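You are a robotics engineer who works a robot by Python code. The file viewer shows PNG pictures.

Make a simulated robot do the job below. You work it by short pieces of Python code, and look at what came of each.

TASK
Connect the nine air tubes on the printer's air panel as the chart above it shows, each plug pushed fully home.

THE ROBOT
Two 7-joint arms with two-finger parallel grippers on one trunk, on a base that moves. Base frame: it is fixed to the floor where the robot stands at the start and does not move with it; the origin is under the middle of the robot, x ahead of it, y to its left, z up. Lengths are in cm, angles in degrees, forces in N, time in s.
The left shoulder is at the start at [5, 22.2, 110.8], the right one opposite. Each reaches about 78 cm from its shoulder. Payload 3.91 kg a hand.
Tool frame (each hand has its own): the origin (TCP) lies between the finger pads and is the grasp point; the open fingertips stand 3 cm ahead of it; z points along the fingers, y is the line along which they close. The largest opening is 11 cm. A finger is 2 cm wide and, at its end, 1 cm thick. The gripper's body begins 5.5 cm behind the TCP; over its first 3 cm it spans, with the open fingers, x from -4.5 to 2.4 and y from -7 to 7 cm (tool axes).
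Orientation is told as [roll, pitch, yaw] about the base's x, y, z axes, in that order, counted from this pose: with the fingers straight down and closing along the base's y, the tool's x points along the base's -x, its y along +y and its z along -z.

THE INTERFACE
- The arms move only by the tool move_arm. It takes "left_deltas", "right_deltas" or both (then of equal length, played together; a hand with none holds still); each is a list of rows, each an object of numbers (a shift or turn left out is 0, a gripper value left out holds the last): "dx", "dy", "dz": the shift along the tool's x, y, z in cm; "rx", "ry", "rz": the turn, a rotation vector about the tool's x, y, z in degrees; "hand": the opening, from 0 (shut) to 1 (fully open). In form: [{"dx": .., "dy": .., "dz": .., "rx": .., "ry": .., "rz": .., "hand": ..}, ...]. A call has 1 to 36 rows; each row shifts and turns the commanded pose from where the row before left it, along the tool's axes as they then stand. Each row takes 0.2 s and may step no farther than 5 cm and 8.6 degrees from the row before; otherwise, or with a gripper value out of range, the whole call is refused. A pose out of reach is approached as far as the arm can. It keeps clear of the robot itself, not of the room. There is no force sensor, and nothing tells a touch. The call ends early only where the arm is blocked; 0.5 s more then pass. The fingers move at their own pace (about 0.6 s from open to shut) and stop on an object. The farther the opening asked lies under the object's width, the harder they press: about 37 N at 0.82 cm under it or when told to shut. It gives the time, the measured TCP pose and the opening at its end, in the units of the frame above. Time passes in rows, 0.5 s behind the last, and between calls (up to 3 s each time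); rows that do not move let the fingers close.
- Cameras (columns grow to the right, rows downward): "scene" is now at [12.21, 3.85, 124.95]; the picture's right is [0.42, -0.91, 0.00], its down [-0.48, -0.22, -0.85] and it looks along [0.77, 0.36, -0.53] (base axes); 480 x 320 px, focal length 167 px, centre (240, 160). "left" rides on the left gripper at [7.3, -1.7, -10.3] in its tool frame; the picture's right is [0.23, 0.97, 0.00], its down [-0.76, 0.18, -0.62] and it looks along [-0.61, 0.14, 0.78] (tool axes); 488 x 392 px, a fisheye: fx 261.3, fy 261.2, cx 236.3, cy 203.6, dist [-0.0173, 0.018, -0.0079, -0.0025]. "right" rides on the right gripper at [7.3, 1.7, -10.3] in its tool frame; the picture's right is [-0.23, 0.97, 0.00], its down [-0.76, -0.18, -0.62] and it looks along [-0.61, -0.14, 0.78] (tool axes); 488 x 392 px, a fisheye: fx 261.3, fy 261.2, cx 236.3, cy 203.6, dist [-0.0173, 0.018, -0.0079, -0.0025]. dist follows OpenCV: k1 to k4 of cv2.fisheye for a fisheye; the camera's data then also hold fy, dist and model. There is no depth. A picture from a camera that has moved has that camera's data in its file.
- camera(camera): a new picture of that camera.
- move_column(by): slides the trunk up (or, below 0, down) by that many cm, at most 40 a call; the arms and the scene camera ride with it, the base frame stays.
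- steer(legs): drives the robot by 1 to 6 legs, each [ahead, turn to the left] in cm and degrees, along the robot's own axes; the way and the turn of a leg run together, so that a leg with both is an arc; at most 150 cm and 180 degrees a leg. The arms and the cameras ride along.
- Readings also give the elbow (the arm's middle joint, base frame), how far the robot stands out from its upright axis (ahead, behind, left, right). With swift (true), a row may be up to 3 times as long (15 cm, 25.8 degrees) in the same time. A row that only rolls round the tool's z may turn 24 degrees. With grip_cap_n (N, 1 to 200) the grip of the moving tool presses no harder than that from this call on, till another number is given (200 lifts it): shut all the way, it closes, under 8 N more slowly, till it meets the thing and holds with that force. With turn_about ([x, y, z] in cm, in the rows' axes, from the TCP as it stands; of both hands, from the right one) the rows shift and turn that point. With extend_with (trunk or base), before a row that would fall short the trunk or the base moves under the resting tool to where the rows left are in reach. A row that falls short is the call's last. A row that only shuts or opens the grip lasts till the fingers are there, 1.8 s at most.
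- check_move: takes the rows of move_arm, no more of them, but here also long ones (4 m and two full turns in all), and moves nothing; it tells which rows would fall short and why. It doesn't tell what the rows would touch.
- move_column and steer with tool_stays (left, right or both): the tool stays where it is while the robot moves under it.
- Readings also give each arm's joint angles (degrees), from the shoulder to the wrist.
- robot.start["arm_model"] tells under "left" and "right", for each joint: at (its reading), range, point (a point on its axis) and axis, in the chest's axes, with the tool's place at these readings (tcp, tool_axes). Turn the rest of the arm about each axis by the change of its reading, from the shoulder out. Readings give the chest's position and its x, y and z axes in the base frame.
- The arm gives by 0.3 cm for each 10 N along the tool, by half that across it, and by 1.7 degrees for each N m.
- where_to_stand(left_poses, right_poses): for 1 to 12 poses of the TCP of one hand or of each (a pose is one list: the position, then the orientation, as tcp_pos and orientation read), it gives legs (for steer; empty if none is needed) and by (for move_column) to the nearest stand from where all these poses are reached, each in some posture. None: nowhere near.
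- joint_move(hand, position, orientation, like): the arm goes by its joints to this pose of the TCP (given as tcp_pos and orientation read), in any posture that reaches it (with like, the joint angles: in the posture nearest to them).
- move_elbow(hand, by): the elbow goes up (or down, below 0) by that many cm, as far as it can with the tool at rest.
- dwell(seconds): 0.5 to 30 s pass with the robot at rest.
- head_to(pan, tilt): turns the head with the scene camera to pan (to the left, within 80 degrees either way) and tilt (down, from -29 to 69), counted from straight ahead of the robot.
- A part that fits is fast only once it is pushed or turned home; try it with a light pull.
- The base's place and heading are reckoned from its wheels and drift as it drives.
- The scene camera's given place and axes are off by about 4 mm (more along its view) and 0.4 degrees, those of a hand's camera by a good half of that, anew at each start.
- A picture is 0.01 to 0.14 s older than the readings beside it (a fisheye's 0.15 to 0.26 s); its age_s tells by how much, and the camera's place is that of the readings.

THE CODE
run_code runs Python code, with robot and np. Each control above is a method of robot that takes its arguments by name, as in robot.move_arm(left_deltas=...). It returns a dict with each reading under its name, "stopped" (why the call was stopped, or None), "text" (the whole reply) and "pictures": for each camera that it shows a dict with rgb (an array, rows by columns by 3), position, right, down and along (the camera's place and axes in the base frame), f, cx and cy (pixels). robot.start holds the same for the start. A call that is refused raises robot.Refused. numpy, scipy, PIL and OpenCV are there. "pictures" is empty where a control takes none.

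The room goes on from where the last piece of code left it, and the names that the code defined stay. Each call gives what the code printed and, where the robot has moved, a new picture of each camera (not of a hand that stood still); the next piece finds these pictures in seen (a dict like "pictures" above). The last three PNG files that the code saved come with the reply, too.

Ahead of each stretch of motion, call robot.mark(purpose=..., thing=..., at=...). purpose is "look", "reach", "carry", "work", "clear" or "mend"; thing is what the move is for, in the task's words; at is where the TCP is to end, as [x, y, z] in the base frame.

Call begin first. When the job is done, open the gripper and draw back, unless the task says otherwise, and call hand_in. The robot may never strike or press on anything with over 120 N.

Request:
begin()

```text
The code runs in /workdir/runs/start0.
time: 0.0
left_tcp_pos: [32.65, 37.54, 105.99]
left_orientation: [0.0, 0.0, 0.0]
left_finger_gap: 11.01
left_joint angles: [0.5, 110.1, 15.7, 115.4, 115.1, -95.1, 29.3]
left_elbow: [6.7, 49.9, 121.71]
right_tcp_pos: [46.56, -2.22, 112.28]
right_orientation: [0.1, 0.1, -0.1]
right_finger_gap: 11.01
right_joint angles: [104.3, 8.5, -70.3, 69.4, -83.6, 115.1, -115.1]
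right_elbow: [33.43, -24.58, 118.71]
trunk travel left (down, up): [-35.0, 13.2]
robot x, y, heading: [-0.25, -0.15, -0.0]
stands out: [51.0, 29.3, 57.1, 31.8]
chest position: [0.08, 0.04, 110.82]
chest axes: [[1.0, 0.0, 0.0], [0.0, 1.0, 0.0], [0.0, 0.0, 1.0]]
head pan, tilt: [25.1, 31.9]
at 0 s; pictures: scene, right, left
```

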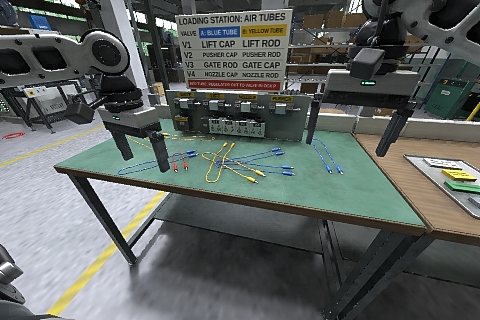

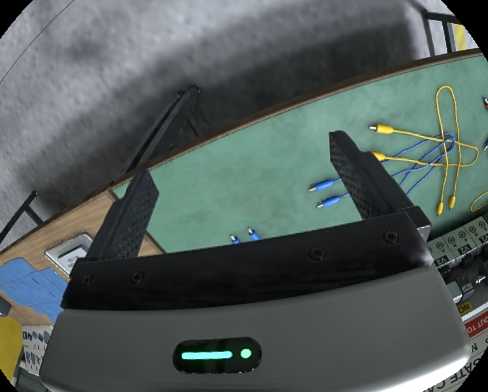

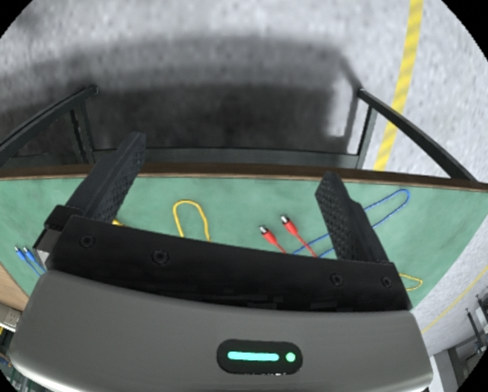

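```python
from PIL import Image
import cv2, json
S=robot.start
print(S.keys())
print(S['text'])
for k,p in S['pictures'].items():
    print(k,{a:(b if a!='rgb' else b.shape) for a,b in p.items()})
print(json.dumps(S['arm_model'],default=lambda o:o.tolist()))
def save(rgb,name,box=None,s=3):
    im=Image.fromarray(rgb)
    if box: im=im.crop(box)
    im=im.resize((int(im.width*s),int(im.height*s)),Image.LANCZOS); im.save(name)
save(S['pictures']['scene']['rgb'],'a.png',(100,0,360,200),5)
```

```text
dict_keys(['stopped', 'text', 'time', 'left_tcp_pos', 'left_orientation', 'left_finger_gap', 'left_joint angles', 'left_elbow', 'right_tcp_pos', 'right_orientation', 'right_finger_gap', 'right_joint angles', 'right_elbow', 'trunk travel left (down, up)', 'robot x, y, heading', 'stands out', 'chest position', 'chest axes', 'head pan, tilt', 'pictures', 'arm_model'])
time: 0.0
left_tcp_pos: [32.65, 37.54, 105.99]
left_orientation: [0.0, 0.0, 0.0]
left_finger_gap: 11.01
left_joint angles: [0.5, 110.1, 15.7, 115.4, 115.1, -95.1, 29.3]
left_elbow: [6.7, 49.9, 121.71]
right_tcp_pos: [46.56, -2.22, 112.28]
right_orientation: [0.1, 0.1, -0.1]
right_finger_gap: 11.01
right_joint angles: [104.3, 8.5, -70.3, 69.4, -83.6, 115.1, -115.1]
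right_elbow: [33.43, -24.58, 118.71]
trunk travel left (down, up): [-35.0, 13.2]
robot x, y, heading: [-0.25, -0.15, -0.0]
stands out: [51.0, 29.3, 57.1, 31.8]
chest position: [0.08, 0.04, 110.82]
chest axes: [[1.0, 0.0, 0.0], [0.0, 1.0, 0.0], [0.0, 0.0, 1.0]]
head pan, tilt: [25.1, 31.9]
scene {'position': array([ 12.21,   3.85, 124.95]), 'right': array([ 0.424 , -0.9057,  0.    ]), 'down': array([-0.4785, -0.224 , -0.8491]), 'along': array([ 0.769 ,  0.36  , -0.5283]), 'f': 167.0, 'cx': 240.0, 'cy': 160.0, 'age_s': 0.037, 'rgb': (320, 480, 3)}
right {'position': array([ 39.15,  -0.42, 122.6 ]), 'right': array([ 0.2283,  0.9736, -0.0024]), 'down': array([ 0.7615, -0.177 ,  0.6235]), 'along': array([ 0.6067, -0.1442, -0.7817]), 'f': 261.3, 'cx': 236.3, 'cy': 203.6, 'fy': 261.2, 'dist': array([-0.0173,  0.018 , -0.0079, -0.0025]), 'model': 'fisheye', 'age_s': 0.232, 'rgb': (392, 488, 3)}
left {'position': array([ 25.42,  35.92, 116.12]), 'right': array([-2.288e-01,  9.734e-01,  4.000e-04]), 'down': array([0.7613, 0.1786, 0.6232]), 'along': array([ 0.6066,  0.143 , -0.782 ]), 'f': 261.3, 'cx': 236.3, 'cy': 203.6, 'fy': 261.2, 'dist': array([-0.0173,  0.018 , -0.0079, -0.0025]), 'model': 'fisheye', 'age_s': 0.155, 'rgb': (392, 488, 3)}
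{"left": {"at": [0.47, 110.13, 15.66, 115.43, 115.11, -95.06, 29.34], "range": [[-66.0, 170.0], [-23.0, 147.0], [-147.0, 147.0], [2.0, 144.0], [-164.0, 164.0], [-115.0, 115.0], [-172.0, 172.0]], "point": [[5.0, 15.78, 0.0], [5.0, 22.22, 0.0], [4.97, 30.61, 3.07], [6.84, 49.98, 10.76], [15.66, 47.11, 12.42], [32.68, 37.57, 14.15], [32.68, 37.57, 8.65]], "axis": [[0.0, -1.0, 0.0], [1.0, 0.0, 0.0083], [0.0028, -0.9389, -0.3441], [0.2773, 0.3314, -0.9018], [-0.8689, 0.487, -0.0882], [-0.4889, -0.8723, -0.0003], [-0.0002, -0.0003, 1.0]], "slides": [false, false, false, false, false, false, false], "tcp": [32.69, 37.58, -4.85], "tool_axes": [[-1.0, -0.0013, -0.0002], [-0.0013, 1.0, 0.0003], [0.0002, 0.0003, -1.0]]}, "right": {"at": [104.31, 8.51, -70.26, 69.43, -83.55, 115.12, -115.11], "range": [[-66.0, 170.0], [-23.0, 147.0], [-147.0, 147.0], [2.0, 144.0], [-164.0, 164.0], [-115.0, 115.0], [-172.0, 172.0]], "point": [[5.0, -15.78, 0.0], [5.0, -22.22, 0.0], [13.56, -23.55, 2.18], [33.62, -24.77, 8.0], [38.93, -18.15, 12.11], [46.47, -2.1, 20.42], [46.47, -2.1, 14.92]], "axis": [[0.0, -1.0, 0.0], [0.2471, 0.0, -0.969], [0.9583, -0.148, 0.2444], [-0.281, -0.334, 0.8997], [0.385, 0.8195, 0.4245], [-0.9051, 0.4252, -0.0001], [0.0, -0.0001, -1.0]], "slides": [false, false, false, false, false, false, false], "tcp": [46.47, -2.1, 1.42], "tool_axes": [[-1.0, 0.001, 0.0], [0.001, 1.0, -0.0001], [0.0, -0.0001, -1.0]]}}
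at 0 s; pictures: a.png
```

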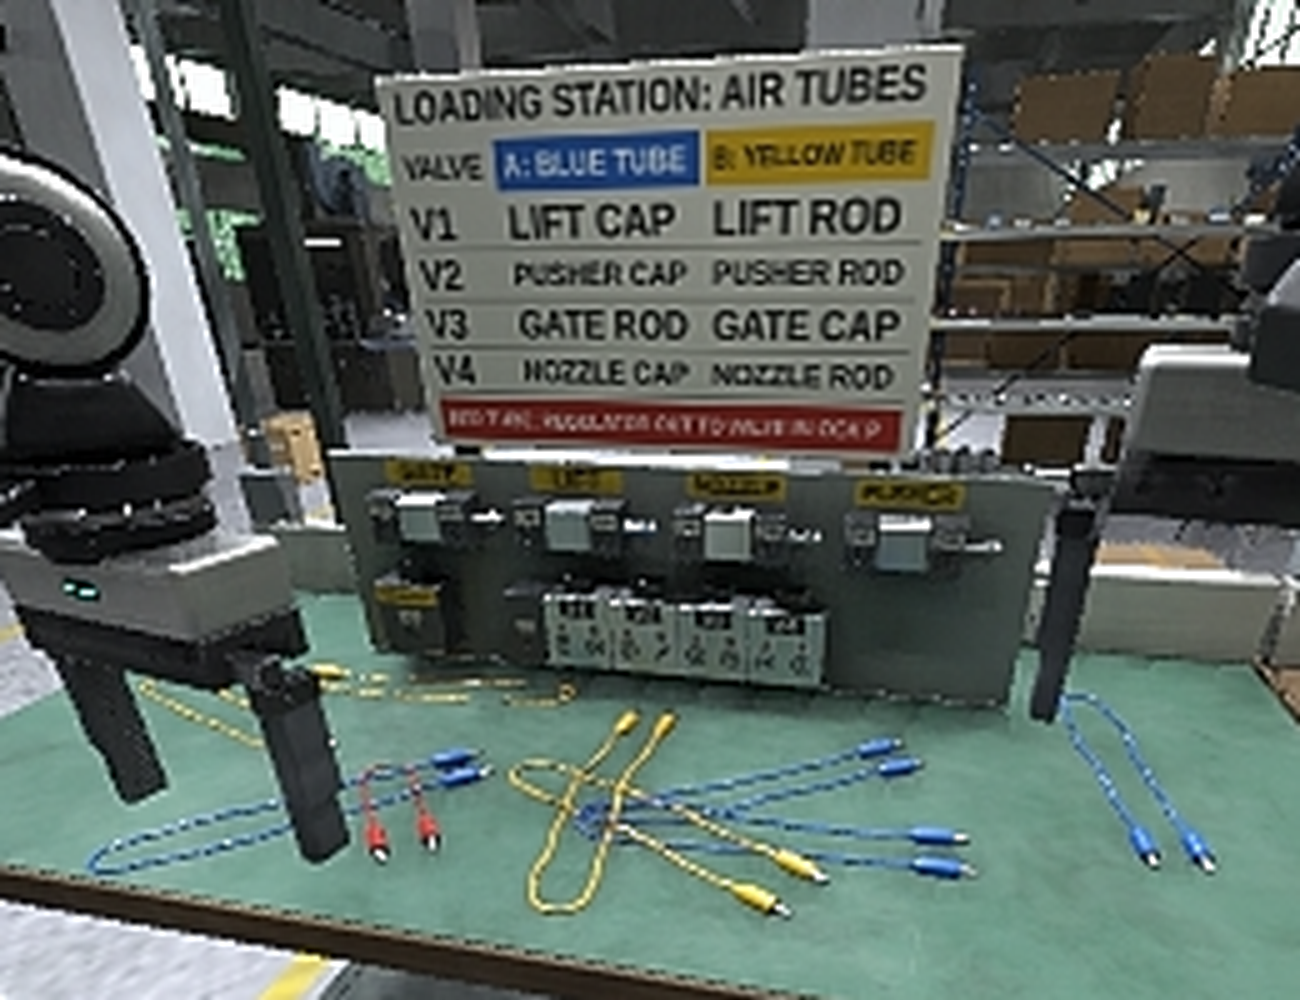

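```python
from scipy.spatial.transform import Rotation as Rot
from PIL import ImageDraw
def Rcam(p): return np.array([p['right'],p['down'],p['along']],float)
def ray(p,u,v):
    fy=p.get('fy',p['f'])
    x=(u-p['cx'])/p['f']; y=(v-p['cy'])/fy
    if p.get('model')=='fisheye':
        td=np.hypot(x,y); k=p['dist']; t=td
        for _ in range(20):
            t=t-(t*(1+k[0]*t**2+k[1]*t**4+k[2]*t**6+k[3]*t**8)-td)/(1+3*k[0]*t**2+5*k[1]*t**4+7*k[2]*t**6+9*k[3]*t**8)
        s=np.sin(t)/max(td,1e-9)
        d=np.array([x*s,y*s,np.cos(t)])
    else: d=np.array([x,y,1.]); d/=np.linalg.norm(d)
    return d@Rcam(p)
def proj(p,X):
    X=np.asarray(X,float)
    c=(X-p['position'])@Rcam(p).T
    fy=p.get('fy',p['f'])
    if p.get('model')=='fisheye':
        r=np.hypot(c[...,0],c[...,1]); t=np.arctan2(r,c[...,2]); k=p['dist']
        td=t*(1+k[0]*t**2+k[1]*t**4+k[2]*t**6+k[3]*t**8); s=td/np.maximum(r,1e-9)
        return np.stack([p['cx']+p['f']*c[...,0]*s,p['cy']+fy*c[...,1]*s],-1)
    return np.stack([p['cx']+p['f']*c[...,0]/c[...,2],p['cy']+fy*c[...,1]/c[...,2]],-1)
def onz(p,u,v,z):
    d=ray(p,u,v); return p['position']+d*(z-p['position'][2])/d[2]
def onplane(p,u,v,P0,n):
    d=ray(p,u,v); return p['position']+d*(np.dot(np.asarray(P0)-p['position'],n)/np.dot(d,n))
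def tri(obs):
    A=np.zeros((3,3));b=np.zeros(3);L=[]
    for p,u,v in obs:
        d=ray(p,u,v);M=np.eye(3)-np.outer(d,d);A+=M;b+=M@p['position'];L.append((M,p['position']))
    X=np.linalg.solve(A,b)
    return X,[float(np.linalg.norm(M@(X-o))) for M,o in L]
def avgpic(cam,n=6):
    ps=[robot.camera(camera=cam)['pictures'][cam] for _ in range(n)]
    p=dict(ps[-1]); p['rgb']=np.mean([q['rgb'].astype(float) for q in ps],0).round().astype(np.uint8); return p
def zoom(p,name,box=None,s=3,grid=20,marks=None):
    rgb=p['rgb'] if isinstance(p,dict) else p
    if box is None: box=(0,0,rgb.shape[1],rgb.shape[0])
    im=Image.fromarray(rgb).crop(box); im=im.resize((int(im.width*s),int(im.height*s)),Image.BICUBIC)
    d=ImageDraw.Draw(im)
    if grid:
        for x in range((box[0]//grid+1)*grid,box[2],grid):
            X=(x+.5-box[0])*s; d.line([(X,0),(X,8)],fill=(255,0,255)); d.text((X+2,8),str(x),fill=(255,0,255))
        for y in range((box[1]//grid+1)*grid,box[3],grid):
            Y=(y+.5-box[1])*s; d.line([(0,Y),(8,Y)],fill=(255,0,255)); d.text((10,Y-5),str(y),fill=(255,0,255))
    if marks is not None:
        for m in marks:
            X=(m[0]+.5-box[0])*s;Y=(m[1]+.5-box[1])*s
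            d.line([(X-5,Y),(X+5,Y)],fill=(255,0,0));d.line([(X,Y-5),(X,Y+5)],fill=(255,0,0))
    im.save(name)
P0={c:avgpic(c,8) for c in ['scene','left','right']}
zoom(P0['scene'],'a.png',(100,80,360,200),6)
zoom(P0['left'],'b.png',None,3)
zoom(P0['right'],'c.png',None,3)
```

```text
at 0 s; pictures: a.png, b.png, c.png
```

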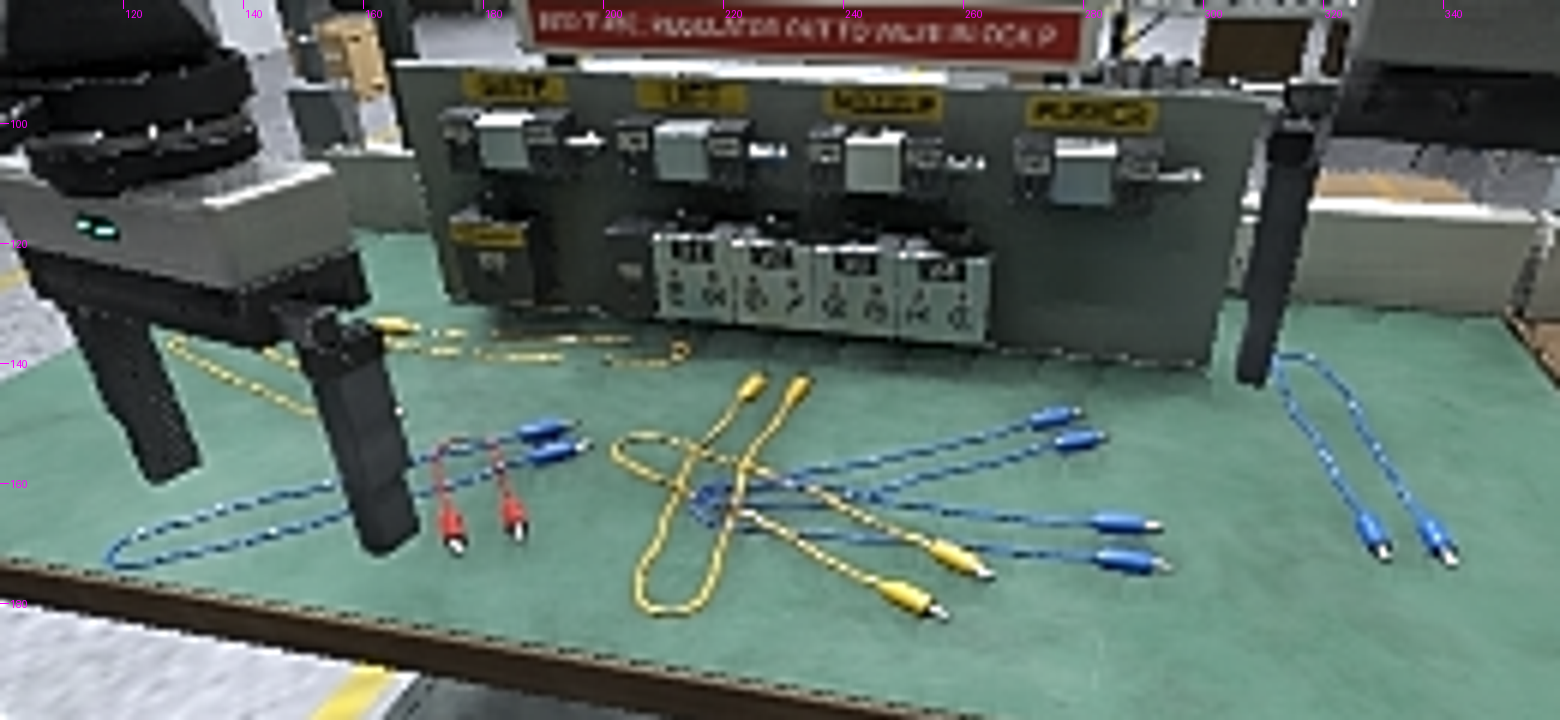

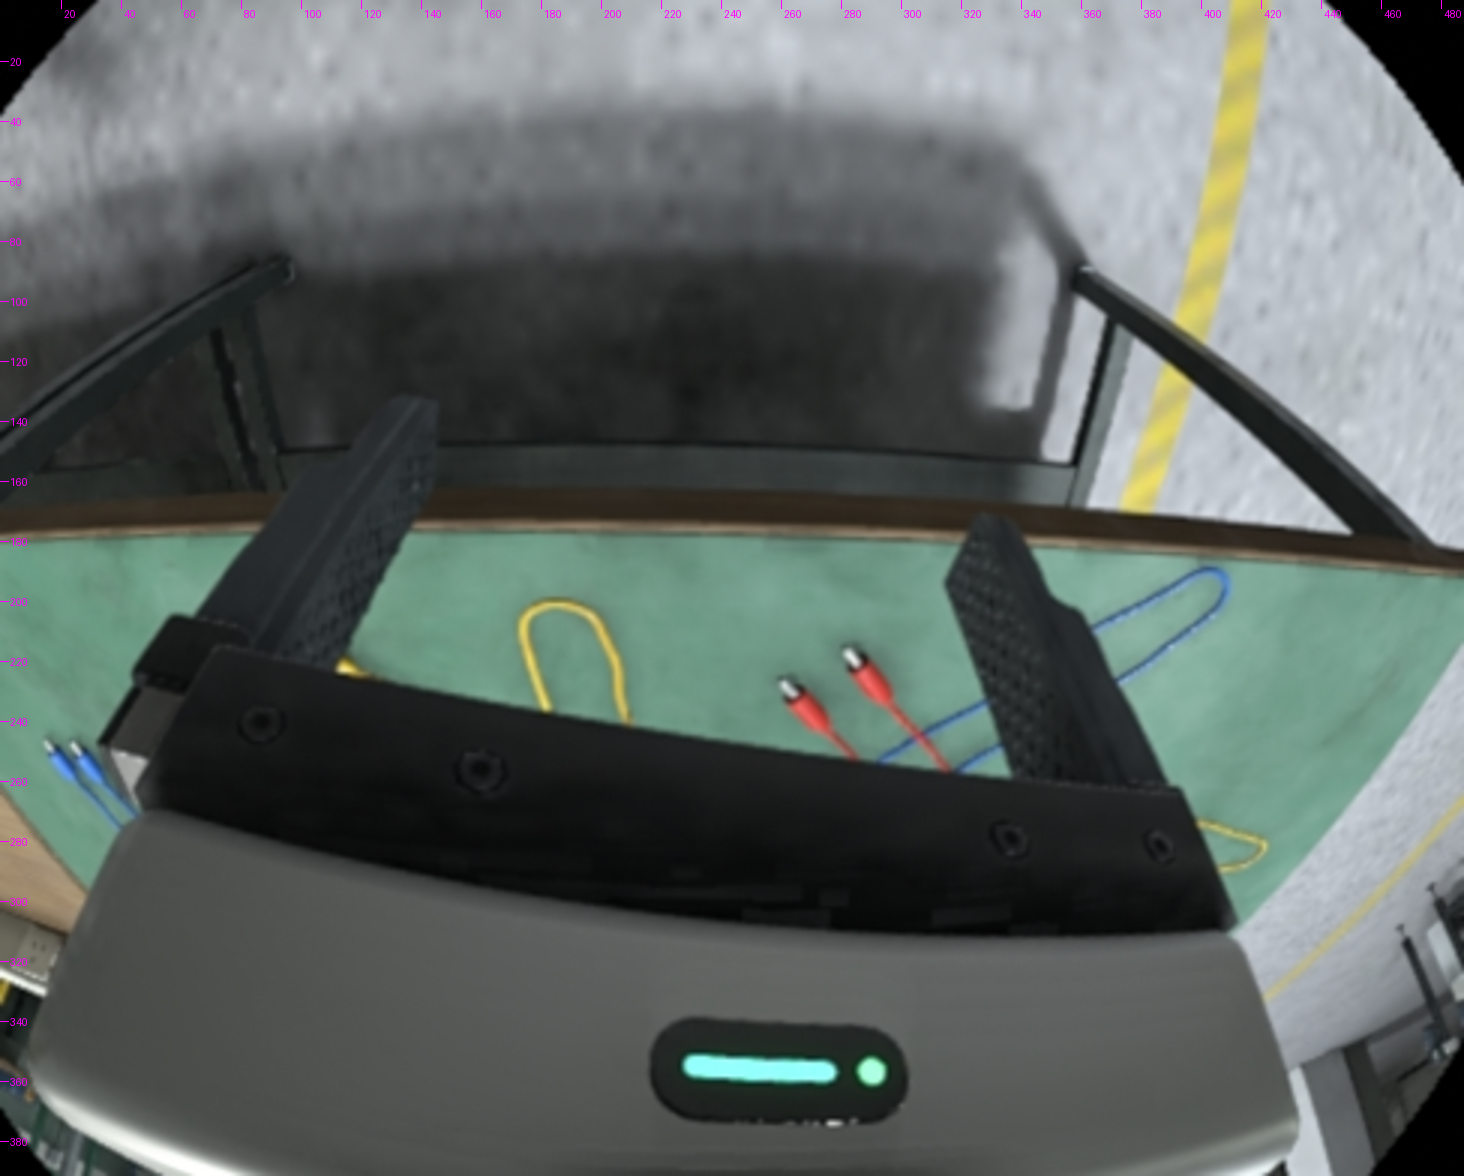

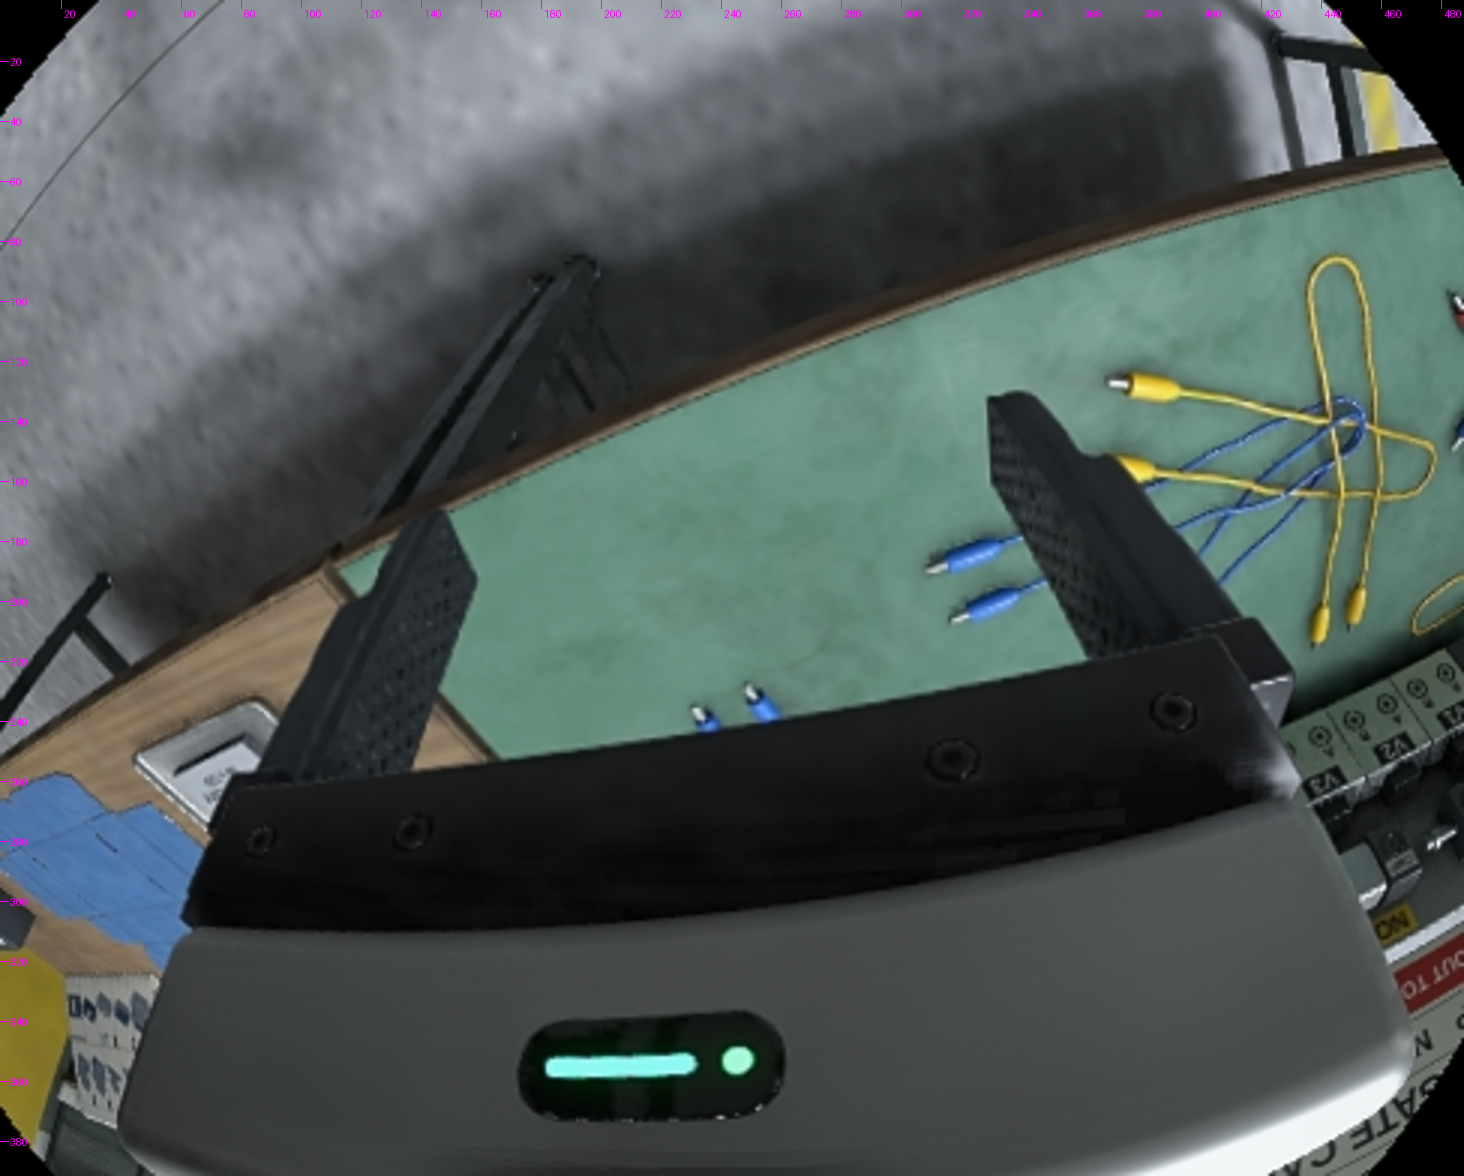

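```python
def z2p(X,Y,box,s): return (X/s+box[0]-.5,Y/s+box[1]-.5)
sc=lambda X,Y:(P0['scene'],)+z2p(X,Y,(100,80),6)
le=lambda X,Y:(P0['left'],)+z2p(X,Y,(0,0),3)
ri=lambda X,Y:(P0['right'],)+z2p(X,Y,(0,0),3)
for n,o in dict(red1=[sc(452,524),le(872,683)],red2=[sc(512,513),le(810,712)],
  yel=[sc(908,598),ri(1155,386)], yb=[sc(752,387),ri(1357,605)],yb2=[sc(797,390),ri(1320,624)],
  b1=[sc(1125,561),ri(977,553)],b2=[sc(1120,522),ri(992,603)],
  bend=[sc(668,612),ri(1337,258),le(558,603)],
  bt1=[sc(1385,552),ri(752,692),le(78,748)],bt2=[sc(1450,558),ri(699,712),le(50,747)],
  v2a=[sc(755,300),ri(1386,703)],v2b=[sc(793,303),ri(1354,720)],v3a=[sc(836,308),ri(1323,737)],v1b=[sc(715,296),ri(1417,688)],v1a=[sc(676,294),ri(1446,673)]).items():
    X,e=tri(o); print(n,X.round(2),np.round(e,2))
```

```text
red1 [50.38 50.19 87.76] [0.28 0.28]
red2 [53.42 47.86 87.44] [0.29 0.29]
yel [57.52 20.39 86.47] [0.37 0.37]
yb [79.21 43.53 85.78] [0.68 0.68]
yb2 [80.25 39.67 85.82] [0.71 0.71]
b1 [65.96  9.08 87.26] [0.33 0.33]
b2 [69.77 10.08 87.46] [0.52 0.52]
bend [50.78 33.86 85.53] [0.42 0.11 0.36]
bt1 [75.46 -5.86 85.58] [0.8  0.39 0.56]
bt2 [76.5  -9.7  85.66] [0.75 0.44 0.48]
v2a [88.19 48.14 89.67] [0.71 0.71]
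v2b [89.48 44.82 89.46] [0.73 0.73]
v3a [89.46 40.52 89.95] [0.49 0.49]
v1b [87.66 52.15 89.59] [0.7 0.7]
v1a [87.16 56.23 89.37] [0.61 0.61]
at 0 s; pictures: none, as the robot has not moved
```

```python
def topview(p,z,xr,yr,s,name=None,grid=10):
    xs=np.arange(xr[1],xr[0],-1/s); ys=np.arange(yr[1],yr[0],-1/s)
    X,Y=np.meshgrid(xs,ys,indexing='ij')
    uv=proj(p,np.stack([X,Y,np.full_like(X,z)],-1)).astype(np.float32)
    im=cv2.remap(p['rgb'],uv[...,0],uv[...,1],cv2.INTER_CUBIC)
    if name:
        I=Image.fromarray(im);d=ImageDraw.Draw(I)
        for x in range(int(np.ceil(xr[0]/grid))*grid,int(xr[1])+1,grid):
            r=(xr[1]-x)*s; d.line([(0,r),(12,r)],fill=(255,0,255)); d.text((14,r-5),str(x),fill=(255,0,255))
            for y in range(int(np.ceil(yr[0]/grid))*grid,int(yr[1])+1,grid):
                c=(yr[1]-y)*s; d.ellipse([c-1,r-1,c+1,r+1],fill=(255,0,255))
        for y in range(int(np.ceil(yr[0]/grid))*grid,int(yr[1])+1,grid):
            c=(yr[1]-y)*s; d.line([(c,0),(c,12)],fill=(255,0,255)); d.text((c+2,12),str(y),fill=(255,0,255))
        I.save(name)
    return im
topview(P0['scene'],86,(20,125),(-35,125),9,'a.png')
for X,Y in [(0,560),(985,720),(445,305),(1210,370)]:
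    print(onz(*sc(X,Y),86))
```

```text
[36.85177953 76.34714798 86.        ]
[50.45350897 13.39420232 86.        ]
[82.95527903 82.22650356 86.        ]
[100.30114333   8.6705858   86.        ]
at 0 s; pictures: a.png
```

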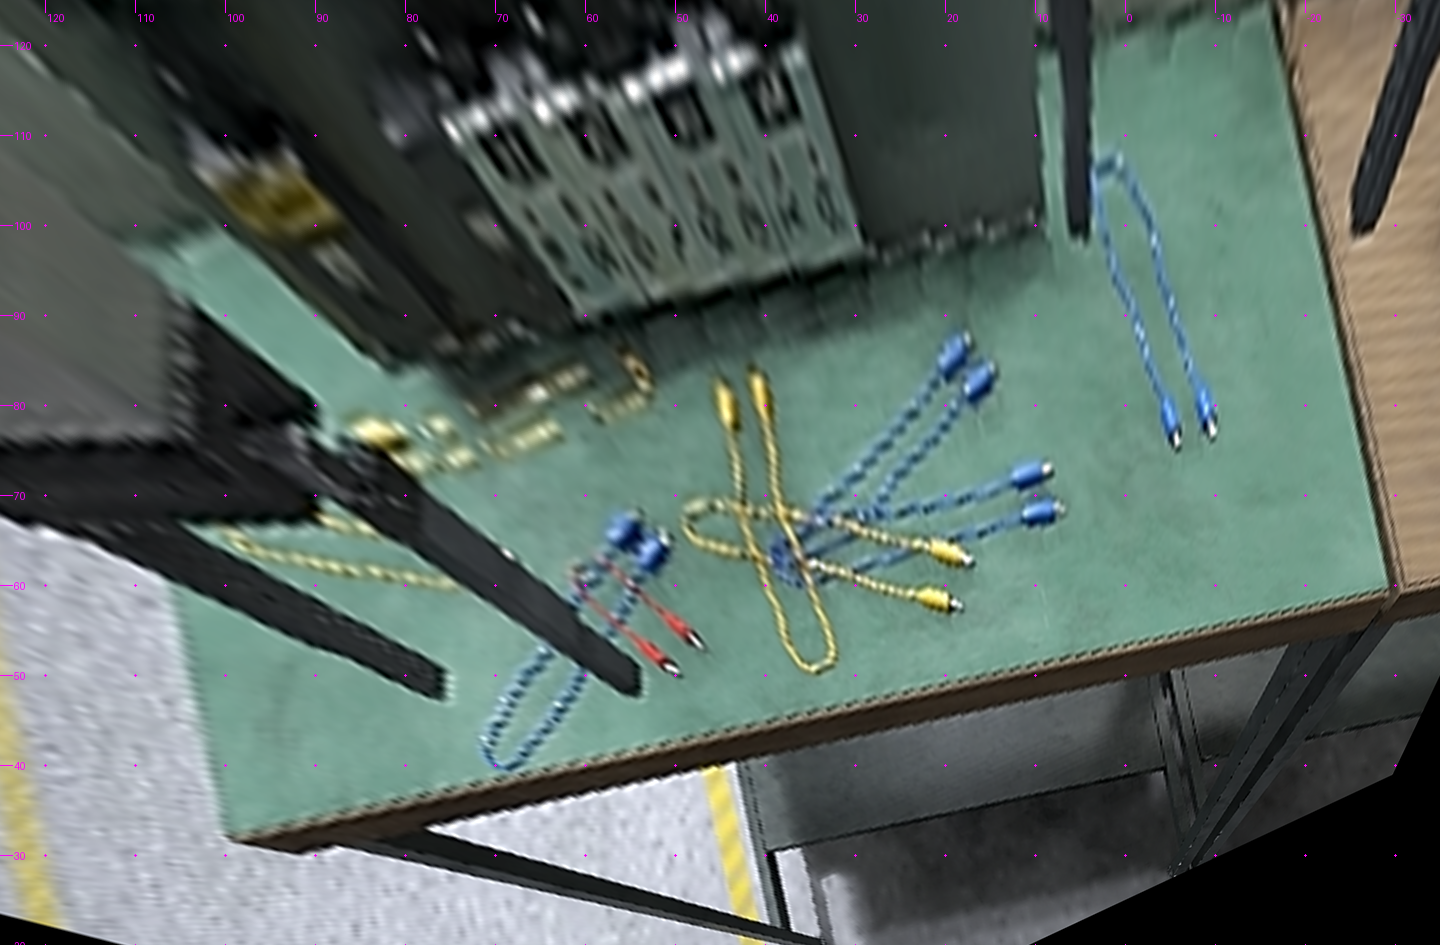

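```python
th=np.radians(12.2); U=np.array([np.cos(th),np.sin(th),0]); V=np.array([-np.sin(th),np.cos(th),0])
uvz=lambda X:np.array([X@U,X@V,X[2]])
zoom(P0['scene'],'a.png',None,3)
print('feet',uvz(onz(*le(285,270),0)),uvz(onz(*le(1085,272),0)),uvz(onz(*ri(583,265),0)))
X,e=tri([le(283,452),(P0['scene'],320,252)]);print(uvz(X),e)
X,e=tri([le(1075,463),(P0['scene'],153,219)]);print(uvz(X),e)
AM=S['arm_model']
def fk(h,q):
    m=AM[h]; R=np.eye(3); t=np.zeros(3); pts=[];axs=[]
    for i in range(7):
        a=R@np.array(m['axis'][i]); a/=np.linalg.norm(a); p=R@np.array(m['point'][i])+t
        pts.append(p);axs.append(a)
        Ri=Rot.from_rotvec(a*np.radians(q[i]-m['at'][i])).as_matrix()
        R=Ri@R; t=Ri@(t-p)+p
    return R@np.array(m['tcp'])+t, R@np.array(m['tool_axes']).T, np.array(pts), np.array(axs)
for h in AM:
    p,R,pts,axs=fk(h,np.zeros(7)); print(h,p.round(1),R.round(2),pts.round(1),axs.round(2),sep='\n')
```

```text
feet [ 55.59505529 -38.37496335   0.        ] [55.06759564 89.47232579  0.        ] [ 54.82156631 -39.05735439   0.        ]
[ 80.10392005 -34.20097154  20.31454536] [0.9466979270549959, 0.9466979270550024]
[80.63573463 85.27327561 18.64625845] [0.06845427244607405, 0.06845427244606893]
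left
[  5.   22.2 -77.6]
[[-1.  0.  0.]
 [ 0.  1.  0.]
 [-0.  0. -1.]]
[[  5.   15.8   0. ]
 [  5.   22.2   0. ]
 [  5.   22.2  -8.9]
 [  7.   22.2 -29.8]
 [  5.   22.2 -39. ]
 [  5.   22.2 -58.6]
 [  5.   22.2 -64.1]]
[[ 0. -1.  0.]
 [ 1.  0.  0.]
 [-0.  0.  1.]
 [-0. -1. -0.]
 [-0. -0.  1.]
 [-0. -1.  0.]
 [-0. -0.  1.]]
right
[  5.  -22.2 -77.6]
[[-1. -0. -0.]
 [-0.  1. -0.]
 [ 0. -0. -1.]]
[[  5.  -15.8   0. ]
 [  5.  -22.2   0. ]
 [  5.  -22.2  -8.9]
 [  7.  -22.2 -29.8]
 [  5.  -22.2 -39. ]
 [  5.  -22.2 -58.6]
 [  5.  -22.2 -64.1]]
[[ 0. -1.  0.]
 [-1.  0.  0.]
 [-0. -0. -1.]
 [ 0. -1. -0.]
 [-0. -0. -1.]
 [ 0. -1.  0.]
 [-0. -0. -1.]]
at 0 s; pictures: a.png
```

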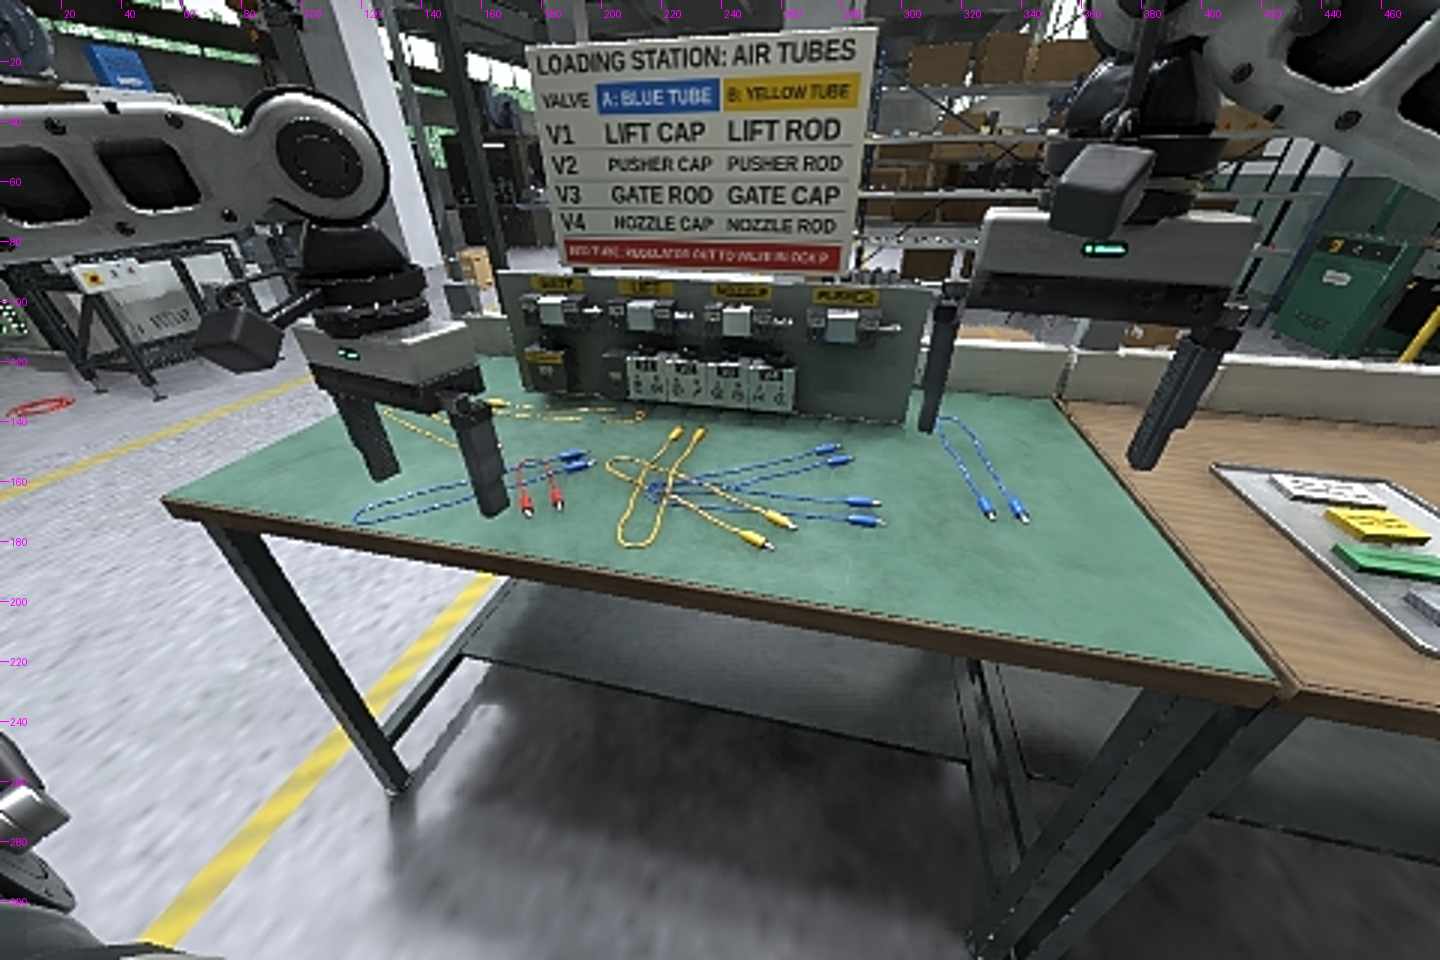

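```python
import time
def Rhand(head,pitch):
    # hand whose plug points to heading 'head' (deg), fingers leaning 'pitch' from the vertical toward the tip
    p=np.radians(pitch)
    R=np.array([[-np.cos(p),0,np.sin(p)],[0,1,0],[-np.sin(p),0,-np.cos(p)]])
    return Rot.from_euler('z',head,degrees=True).as_matrix()@R
R00=Rhand(0,0)
def ori2R(o): return Rot.from_euler('xyz',o,degrees=True).as_matrix()@R00
def R2ori(R): return Rot.from_matrix(R@R00.T).as_euler('xyz',degrees=True)
LIM=np.array(AM['left']['range'])
def ik_all(h,p,R,nphi=72):
    # analytic IK in chest frame; returns list of (margin,q,elbow)
    sg=1 if h=='left' else -1
    Sh=np.array([5,22.22*sg,0]); W=p-19.0*R[:,2]; d=W-Sh; L=np.linalg.norm(d)
    a=np.array([2.,0,-29.8]); b=np.array([-2.,0,-28.8])
    la,lb=np.linalg.norm(a),np.linalg.norm(b)
    c=(L*L-la*la-lb*lb)/(2*la*lb)
    if abs(c)>1: return []
    q4=np.arccos(c)+np.arctan2(2,29.8)+np.arctan2(2,28.8)
    Ry=lambda t:np.array([[np.cos(t),0,np.sin(t)],[0,1,0],[-np.sin(t),0,np.cos(t)]])
    w0=a+Ry(-q4)@b
    R0=Rot.align_vectors([d/L],[w0/L])[0].as_matrix()
    phis=np.linspace(0,2*np.pi,nphi,endpoint=False)
    Rs=Rot.from_rotvec(np.outer(phis,d/L))*Rot.from_matrix(R0)
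    e=Rs.as_euler('YXZ',degrees=True)
    Rw=(Rs*Rot.from_matrix(Ry(-q4))).inv()*Rot.from_matrix(R@R00.T)
    f=Rw.as_euler('ZYZ',degrees=True)
    El=Sh+Rs.apply(a)
    wrap=lambda x:(x+180)%360-180
    out=[]
    for i in range(nphi):
      for s1 in (0,1):
        ee=e[i] if s1==0 else np.array([wrap(e[i,0]+180),wrap(180-e[i,1]),wrap(e[i,2]+180)])
        for s2 in (0,1):
            ff=f[i] if s2==0 else np.array([wrap(f[i,0]+180),-f[i,1],wrap(f[i,2]+180)])
            q=np.array([-ee[0],sg*ee[1],sg*ee[2],np.degrees(q4),sg*ff[0],-ff[1],sg*ff[2]])
            m=np.min(np.minimum(q-LIM[:,0],LIM[:,1]-q))
            if m>-15: out.append((m,q,El[i]))
    out.sort(key=lambda t:-t[0]); return out
import warnings; warnings.filterwarnings('ignore')
for h in AM:
    r=ik_all(h,np.array([50,10,-20.]),Rhand(20,30)); print(r[0], fk(h,r[0][1])[0], R2ori(fk(h,r[0][1])[1]))
pl=dict(red1=(52,52.5,-151),red2=(55,49,-151),L1=(66,55.5,-49),L2=(63.5,52.7,-49),M1=(79.5,44.5,-2),N1=(58.5,21,-117),N2=(63.8,20,-117),B1=(68,9.5,-87),C1=(85.5,19,-54),R1=(78.5,-5,180),R2=(79,-9,180),Y1=(77,83,90),Z1=(63,69,-112))
T={k:(np.array([x,y,0])@U,np.array([x,y,0])@V,86.7,hd) for k,(x,y,hd) in pl.items()}
T.update(reg=(94.5,57,92,0),P=(94.5,41,90.5,0),V2=(94.5,26,90.5,0),V4=(94.5,8,90.5,0),gate=(94,60,106,0),noz=(94,20,106,0),push=(94,-4,106,0))
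def ev(ur,vr,zc,pitch=30):
    s=''
    for k,(u,v,z,hd) in T.items():
        R=Rhand(hd,pitch); p=np.array([u-ur,v-vr,z-zc])-2.4*R[:,2]
        ms=[ik_all(h,p,R,36) for h in ('left','right')]
        s+=f"{k}:"+'/'.join(f"{m[0][0]:.0f}" if m else '-' for m in ms)+' '
    print(ur,vr,zc,s)
for ur in (27,32):
  for vr in (15,22):
    for zc in (111,122): ev(ur,vr,zc)
```

```text
(np.float64(35.481304177817066), array([  99.62703701,   25.3180854 , -108.22427727,  103.54823732,
         65.02894649,  -79.51869582,  103.11803019]), array([32.4638272 , 33.24655731,  4.02408119])) [ 49.97525596   9.98789178 -20.00293452] [ 4.26488283e-03 -3.00124179e+01  2.00019323e+01]
(np.float64(25.266980186670907), array([ 83.78713288,   2.26698019, -89.28489709,  83.45352177,
        56.92377244, -75.82657872,  64.61844231]), array([ 34.68313192, -21.40048812,  -3.2062563 ])) [ 49.96457403   9.9932419  -19.99657341] [ 3.30869545e-03 -3.00062889e+01  1.99886086e+01]
27 15 111 red1:30/- red2:29/- L1:40/- L2:31/- M1:49/5 N1:42/26 N2:37/24 B1:20/21 C1:11/32 R1:-/17 R2:-/15 Y1:-/- Z1:23/- reg:44/- P:54/- V2:40/- V4:-/33 gate:27/- noz:27/- push:-/41 
27 15 122 red1:36/- red2:38/- L1:48/- L2:40/- M1:48/-5 N1:42/25 N2:35/24 B1:18/25 C1:-/31 R1:-/12 R2:-/- Y1:-/- Z1:28/- reg:37/- P:54/- V2:36/- V4:-/30 gate:40/- noz:31/7 push:-/48 
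27 22 111 red1:32/- red2:32/- L1:37/- L2:29/- M1:40/22 N1:30/24 N2:24/22 B1:5/21 C1:-/32 R1:-/8 R2:-/- Y1:-/- Z1:29/- reg:53/- P:50/- V2:28/8 V4:-/44 gate:42/- noz:9/21 push:-/41 
27 22 122 red1:40/- red2:39/- L1:45/- L2:37/- M1:37/18 N1:29/24 N2:21/23 B1:2/24 C1:-/40 R1:-/- R2:-/- Y1:-/- Z1:37/- reg:49/- P:47/- V2:24/- V4:-/41 gate:52/- noz:16/25 push:-/50 
32 15 111 red1:25/- red2:33/- L1:28/- L2:20/- M1:45/12 N1:31/26 N2:40/24 B1:21/20 C1:20/29 R1:-/17 R2:-/20 Y1:14/- Z1:29/- reg:53/- P:52/- V2:46/3 V4:14/41 gate:41/- noz:36/16 push:-/40 
32 15 122 red1:35/- red2:38/- L1:37/- L2:29/- M1:49/9 N1:40/26 N2:38/26 B1:21/24 C1:16/34 R1:-/24 R2:-/22 Y1:-/- Z1:37/- reg:61/- P:57/- V2:45/- V4:11/39 gate:49/- noz:38/20 push:-/47 
32 22 111 red1:29/-14 red2:34/-3 L1:25/- L2:17/-11 M1:44/26 N1:31/27 N2:26/24 B1:7/19 C1:3/29 R1:-/23 R2:-/22 Y1:31/- Z1:34/- reg:51/- P:47/- V2:36/21 V4:-/48 gate:40/- noz:23/31 push:-/40 
32 22 122 red1:37/- red2:43/-10 L1:33/- L2:26/-15 M1:42/24 N1:31/23 N2:25/23 B1:6/22 C1:-/37 R1:-/26 R2:-/24 Y1:-/- Z1:42/- reg:63/- P:56/- V2:34/18 V4:-/50 gate:50/- noz:26/33 push:-/47
at 0 s; pictures: none, as the robot has not moved
```

```python
robot.mark(purpose='look',thing='the table and the air panel',at=S['left_tcp_pos'])
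r=robot.head_to(pan=0,tilt=48)
print(r['text'])
p=avgpic('scene',4); zoom(p,'a.png',None,3); print(p['position'])
for u in (100,110,120,130):
    X=u*U+20*V+[0,0,95]
    print(u,robot.where_to_stand(left_poses=[list(X)+[0,-30,12.2]])['text'])
```

```text
time: 1.3
left_tcp_pos: [32.65, 37.54, 105.99]
left_orientation: [0.0, 0.0, 0.0]
left_finger_gap: 11.01
left_joint angles: [0.5, 110.1, 15.7, 115.4, 115.1, -95.1, 29.3]
left_elbow: [6.7, 49.9, 121.71]
right_tcp_pos: [46.56, -2.22, 112.29]
right_orientation: [0.1, 0.1, -0.1]
right_finger_gap: 11.01
right_joint angles: [104.3, 8.5, -70.3, 69.4, -83.6, 115.1, -115.1]
right_elbow: [33.43, -24.58, 118.71]
trunk travel left (down, up): [-35.0, 13.2]
robot x, y, heading: [-0.25, -0.15, -0.0]
stands out: [51.0, 29.3, 57.1, 31.8]
chest position: [0.08, 0.04, 110.82]
chest axes: [[1.0, 0.0, 0.0], [0.0, 1.0, 0.0], [0.0, 0.0, 1.0]]
head pan, tilt: [0.1, 48.0]
[1.1960e+01 1.0000e-02 1.2253e+02]
100 legs: [[37.5, 0.0]]
by: 0.0
110 legs: [[0.0, 26.6], [33.54, 0.0], [0.0, -56.6]]
by: 0.0
120 legs: None
by: None
130 legs: None
by: None
at 1 s; pictures: scene, a.png
```

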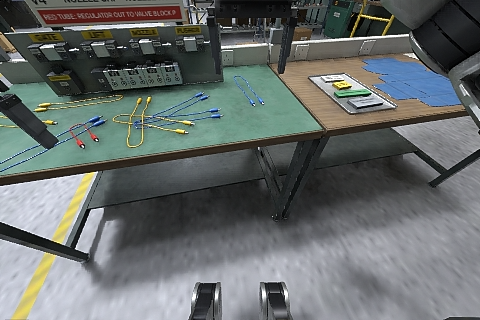

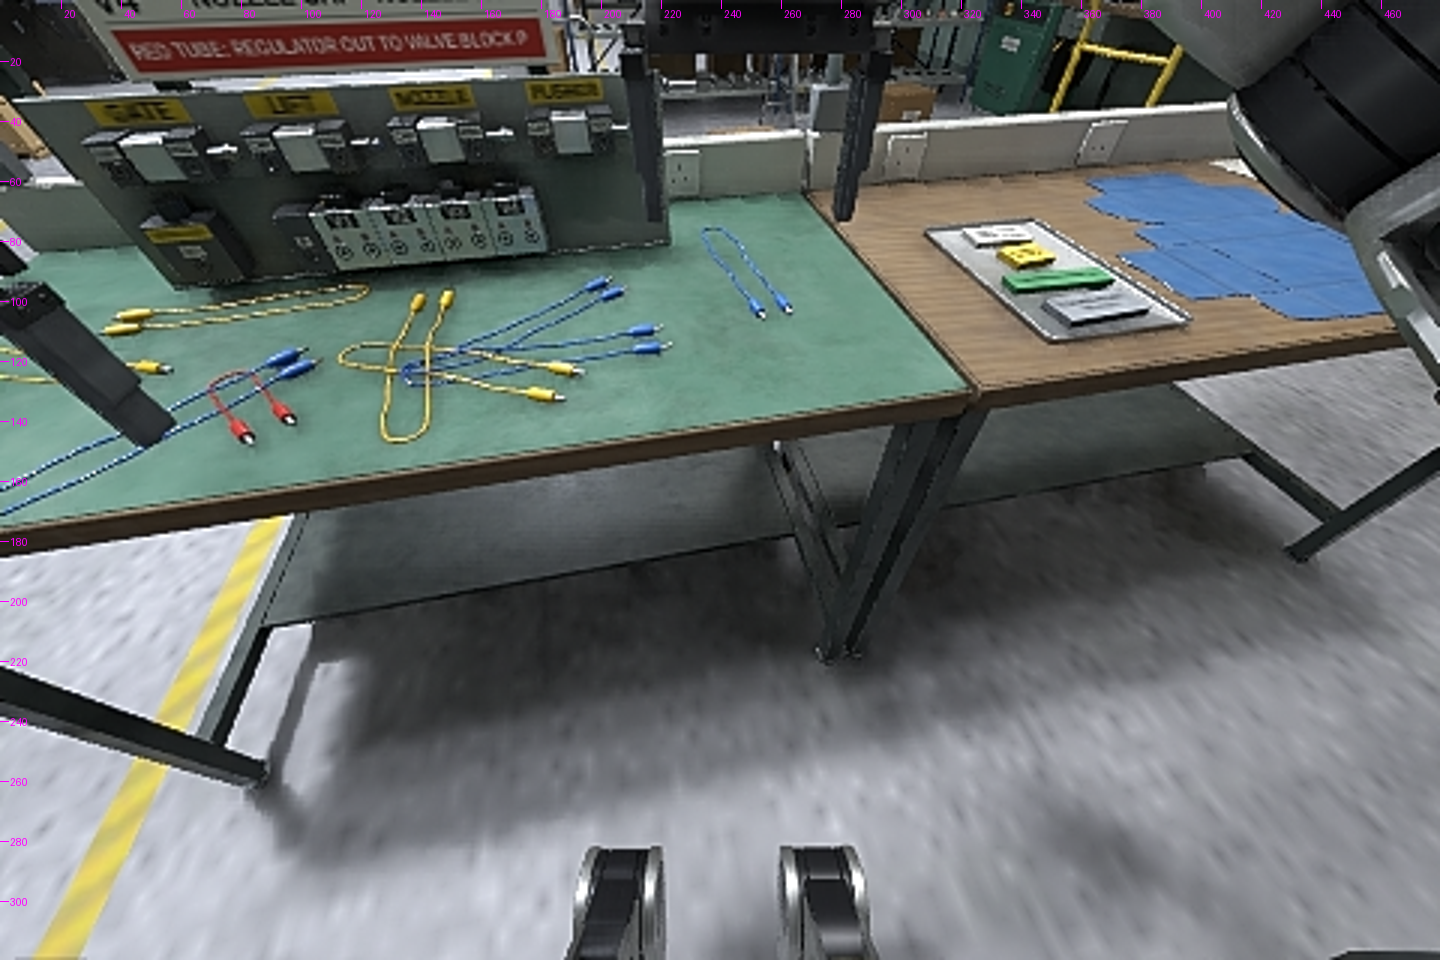

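```python
P1=p
robot.mark(purpose='reach',thing='the air tubes (stand in front of the air panel)',at=[51.5,70,116])
r=robot.move_column(by=10)
tgt=32.3*U+20*V; d=tgt[:2]-np.array([-0.25,-0.15]); a=np.degrees(np.arctan2(d[1],d[0]))
r=robot.steer(legs=[[0,a],[float(np.linalg.norm(d)),0],[0,12.2-a]])
print(r['text'])
P2={c:avgpic(c,8) for c in ['scene','left','right']}
zoom(P2['scene'],'a.png',None,3)
```

```text
time: 9.3
left_tcp_pos: [52.09, 70.71, 116.0]
left_orientation: [0.1, 0.0, 12.1]
left_finger_gap: 11.01
left_joint angles: [0.7, 110.4, 15.6, 115.2, 115.5, -95.2, 29.2]
left_elbow: [24.43, 77.19, 131.5]
right_tcp_pos: [73.85, 34.77, 122.13]
right_orientation: [0.0, 0.0, 11.9]
right_finger_gap: 11.01
right_joint angles: [104.4, 8.4, -70.0, 69.1, -83.7, 115.4, -115.2]
right_elbow: [65.81, 9.87, 128.59]
trunk travel left (down, up): [-44.8, 3.5]
robot x, y, heading: [28.24, 27.02, 11.9]
stands out: [51.0, 29.3, 57.0, 31.8]
chest position: [28.03, 27.29, 120.55]
chest axes: [[0.9783, 0.2071, 0.0], [-0.2071, 0.9783, 0.0002], [0.0001, -0.0002, 1.0]]
head pan, tilt: [0.1, 48.1]
at 9 s; pictures: scene, right, left, a.png
```

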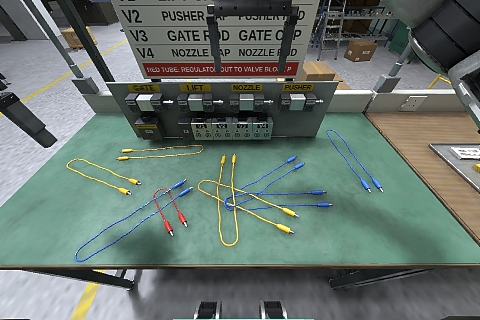

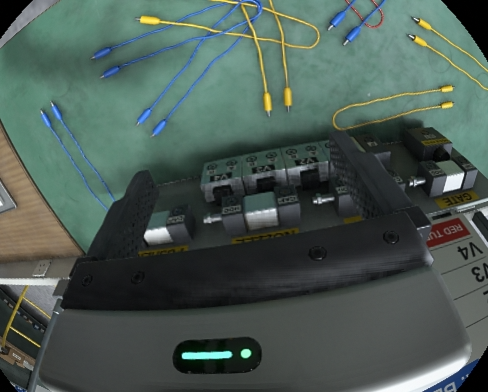

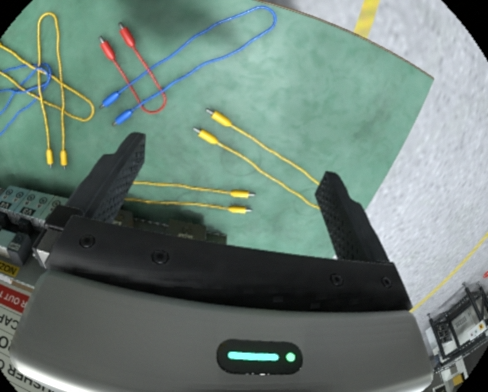

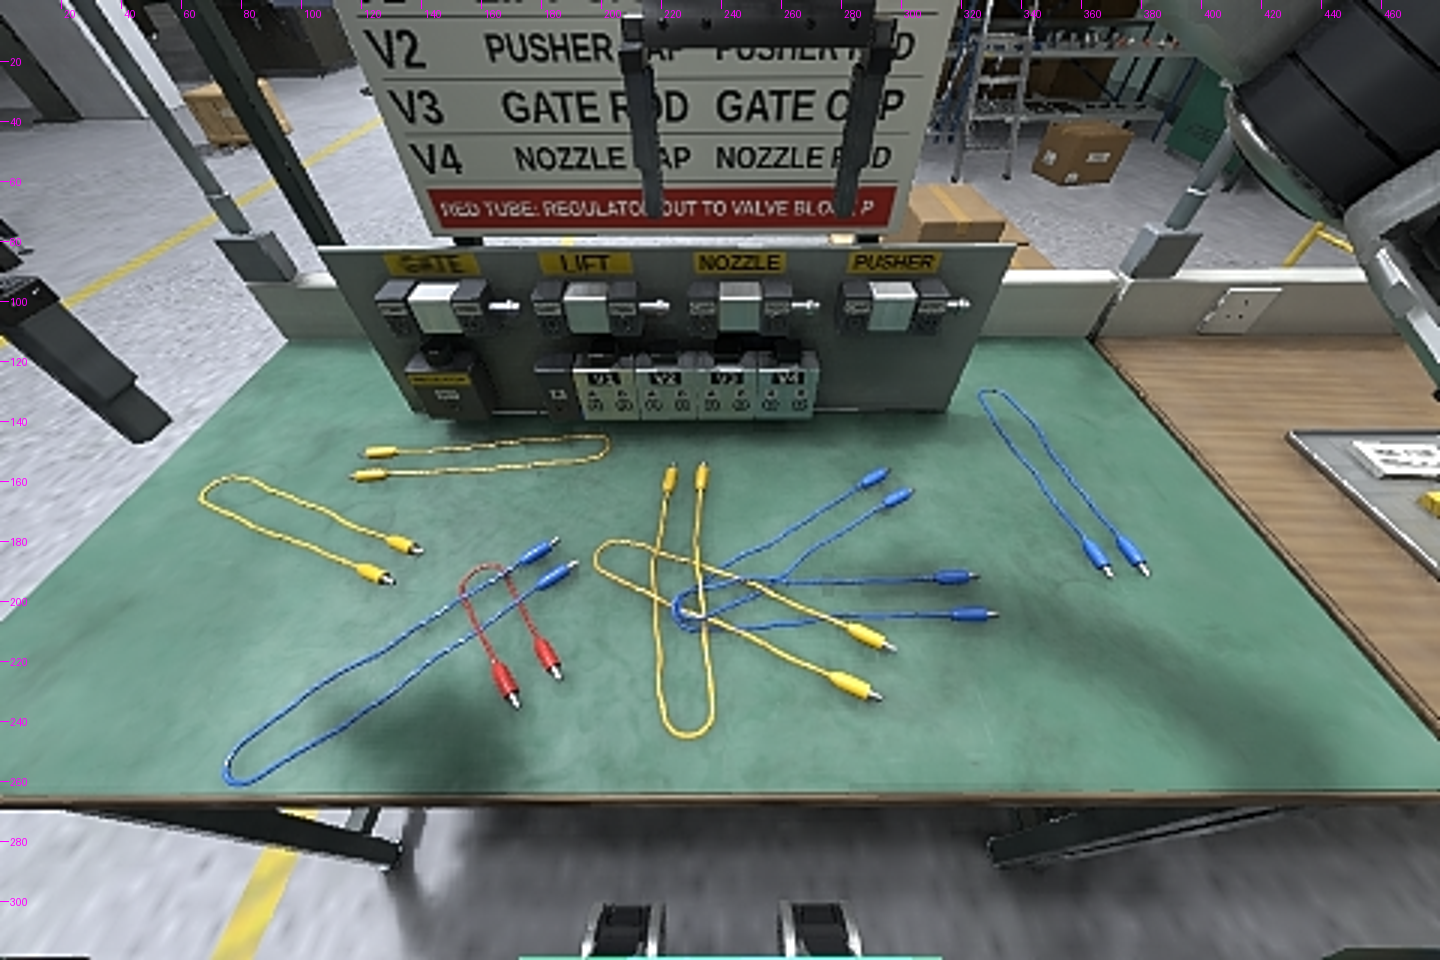

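```python
zoom(P2['scene'],'a.png',(100,75,345,150),6,10)
zoom(P2['right'],'b.png',(130,0,488,260),4,20)
zoom(P2['left'],'c.png',(0,0,340,240),4,20)
```

```text
at 9 s; pictures: a.png, b.png, c.png
```

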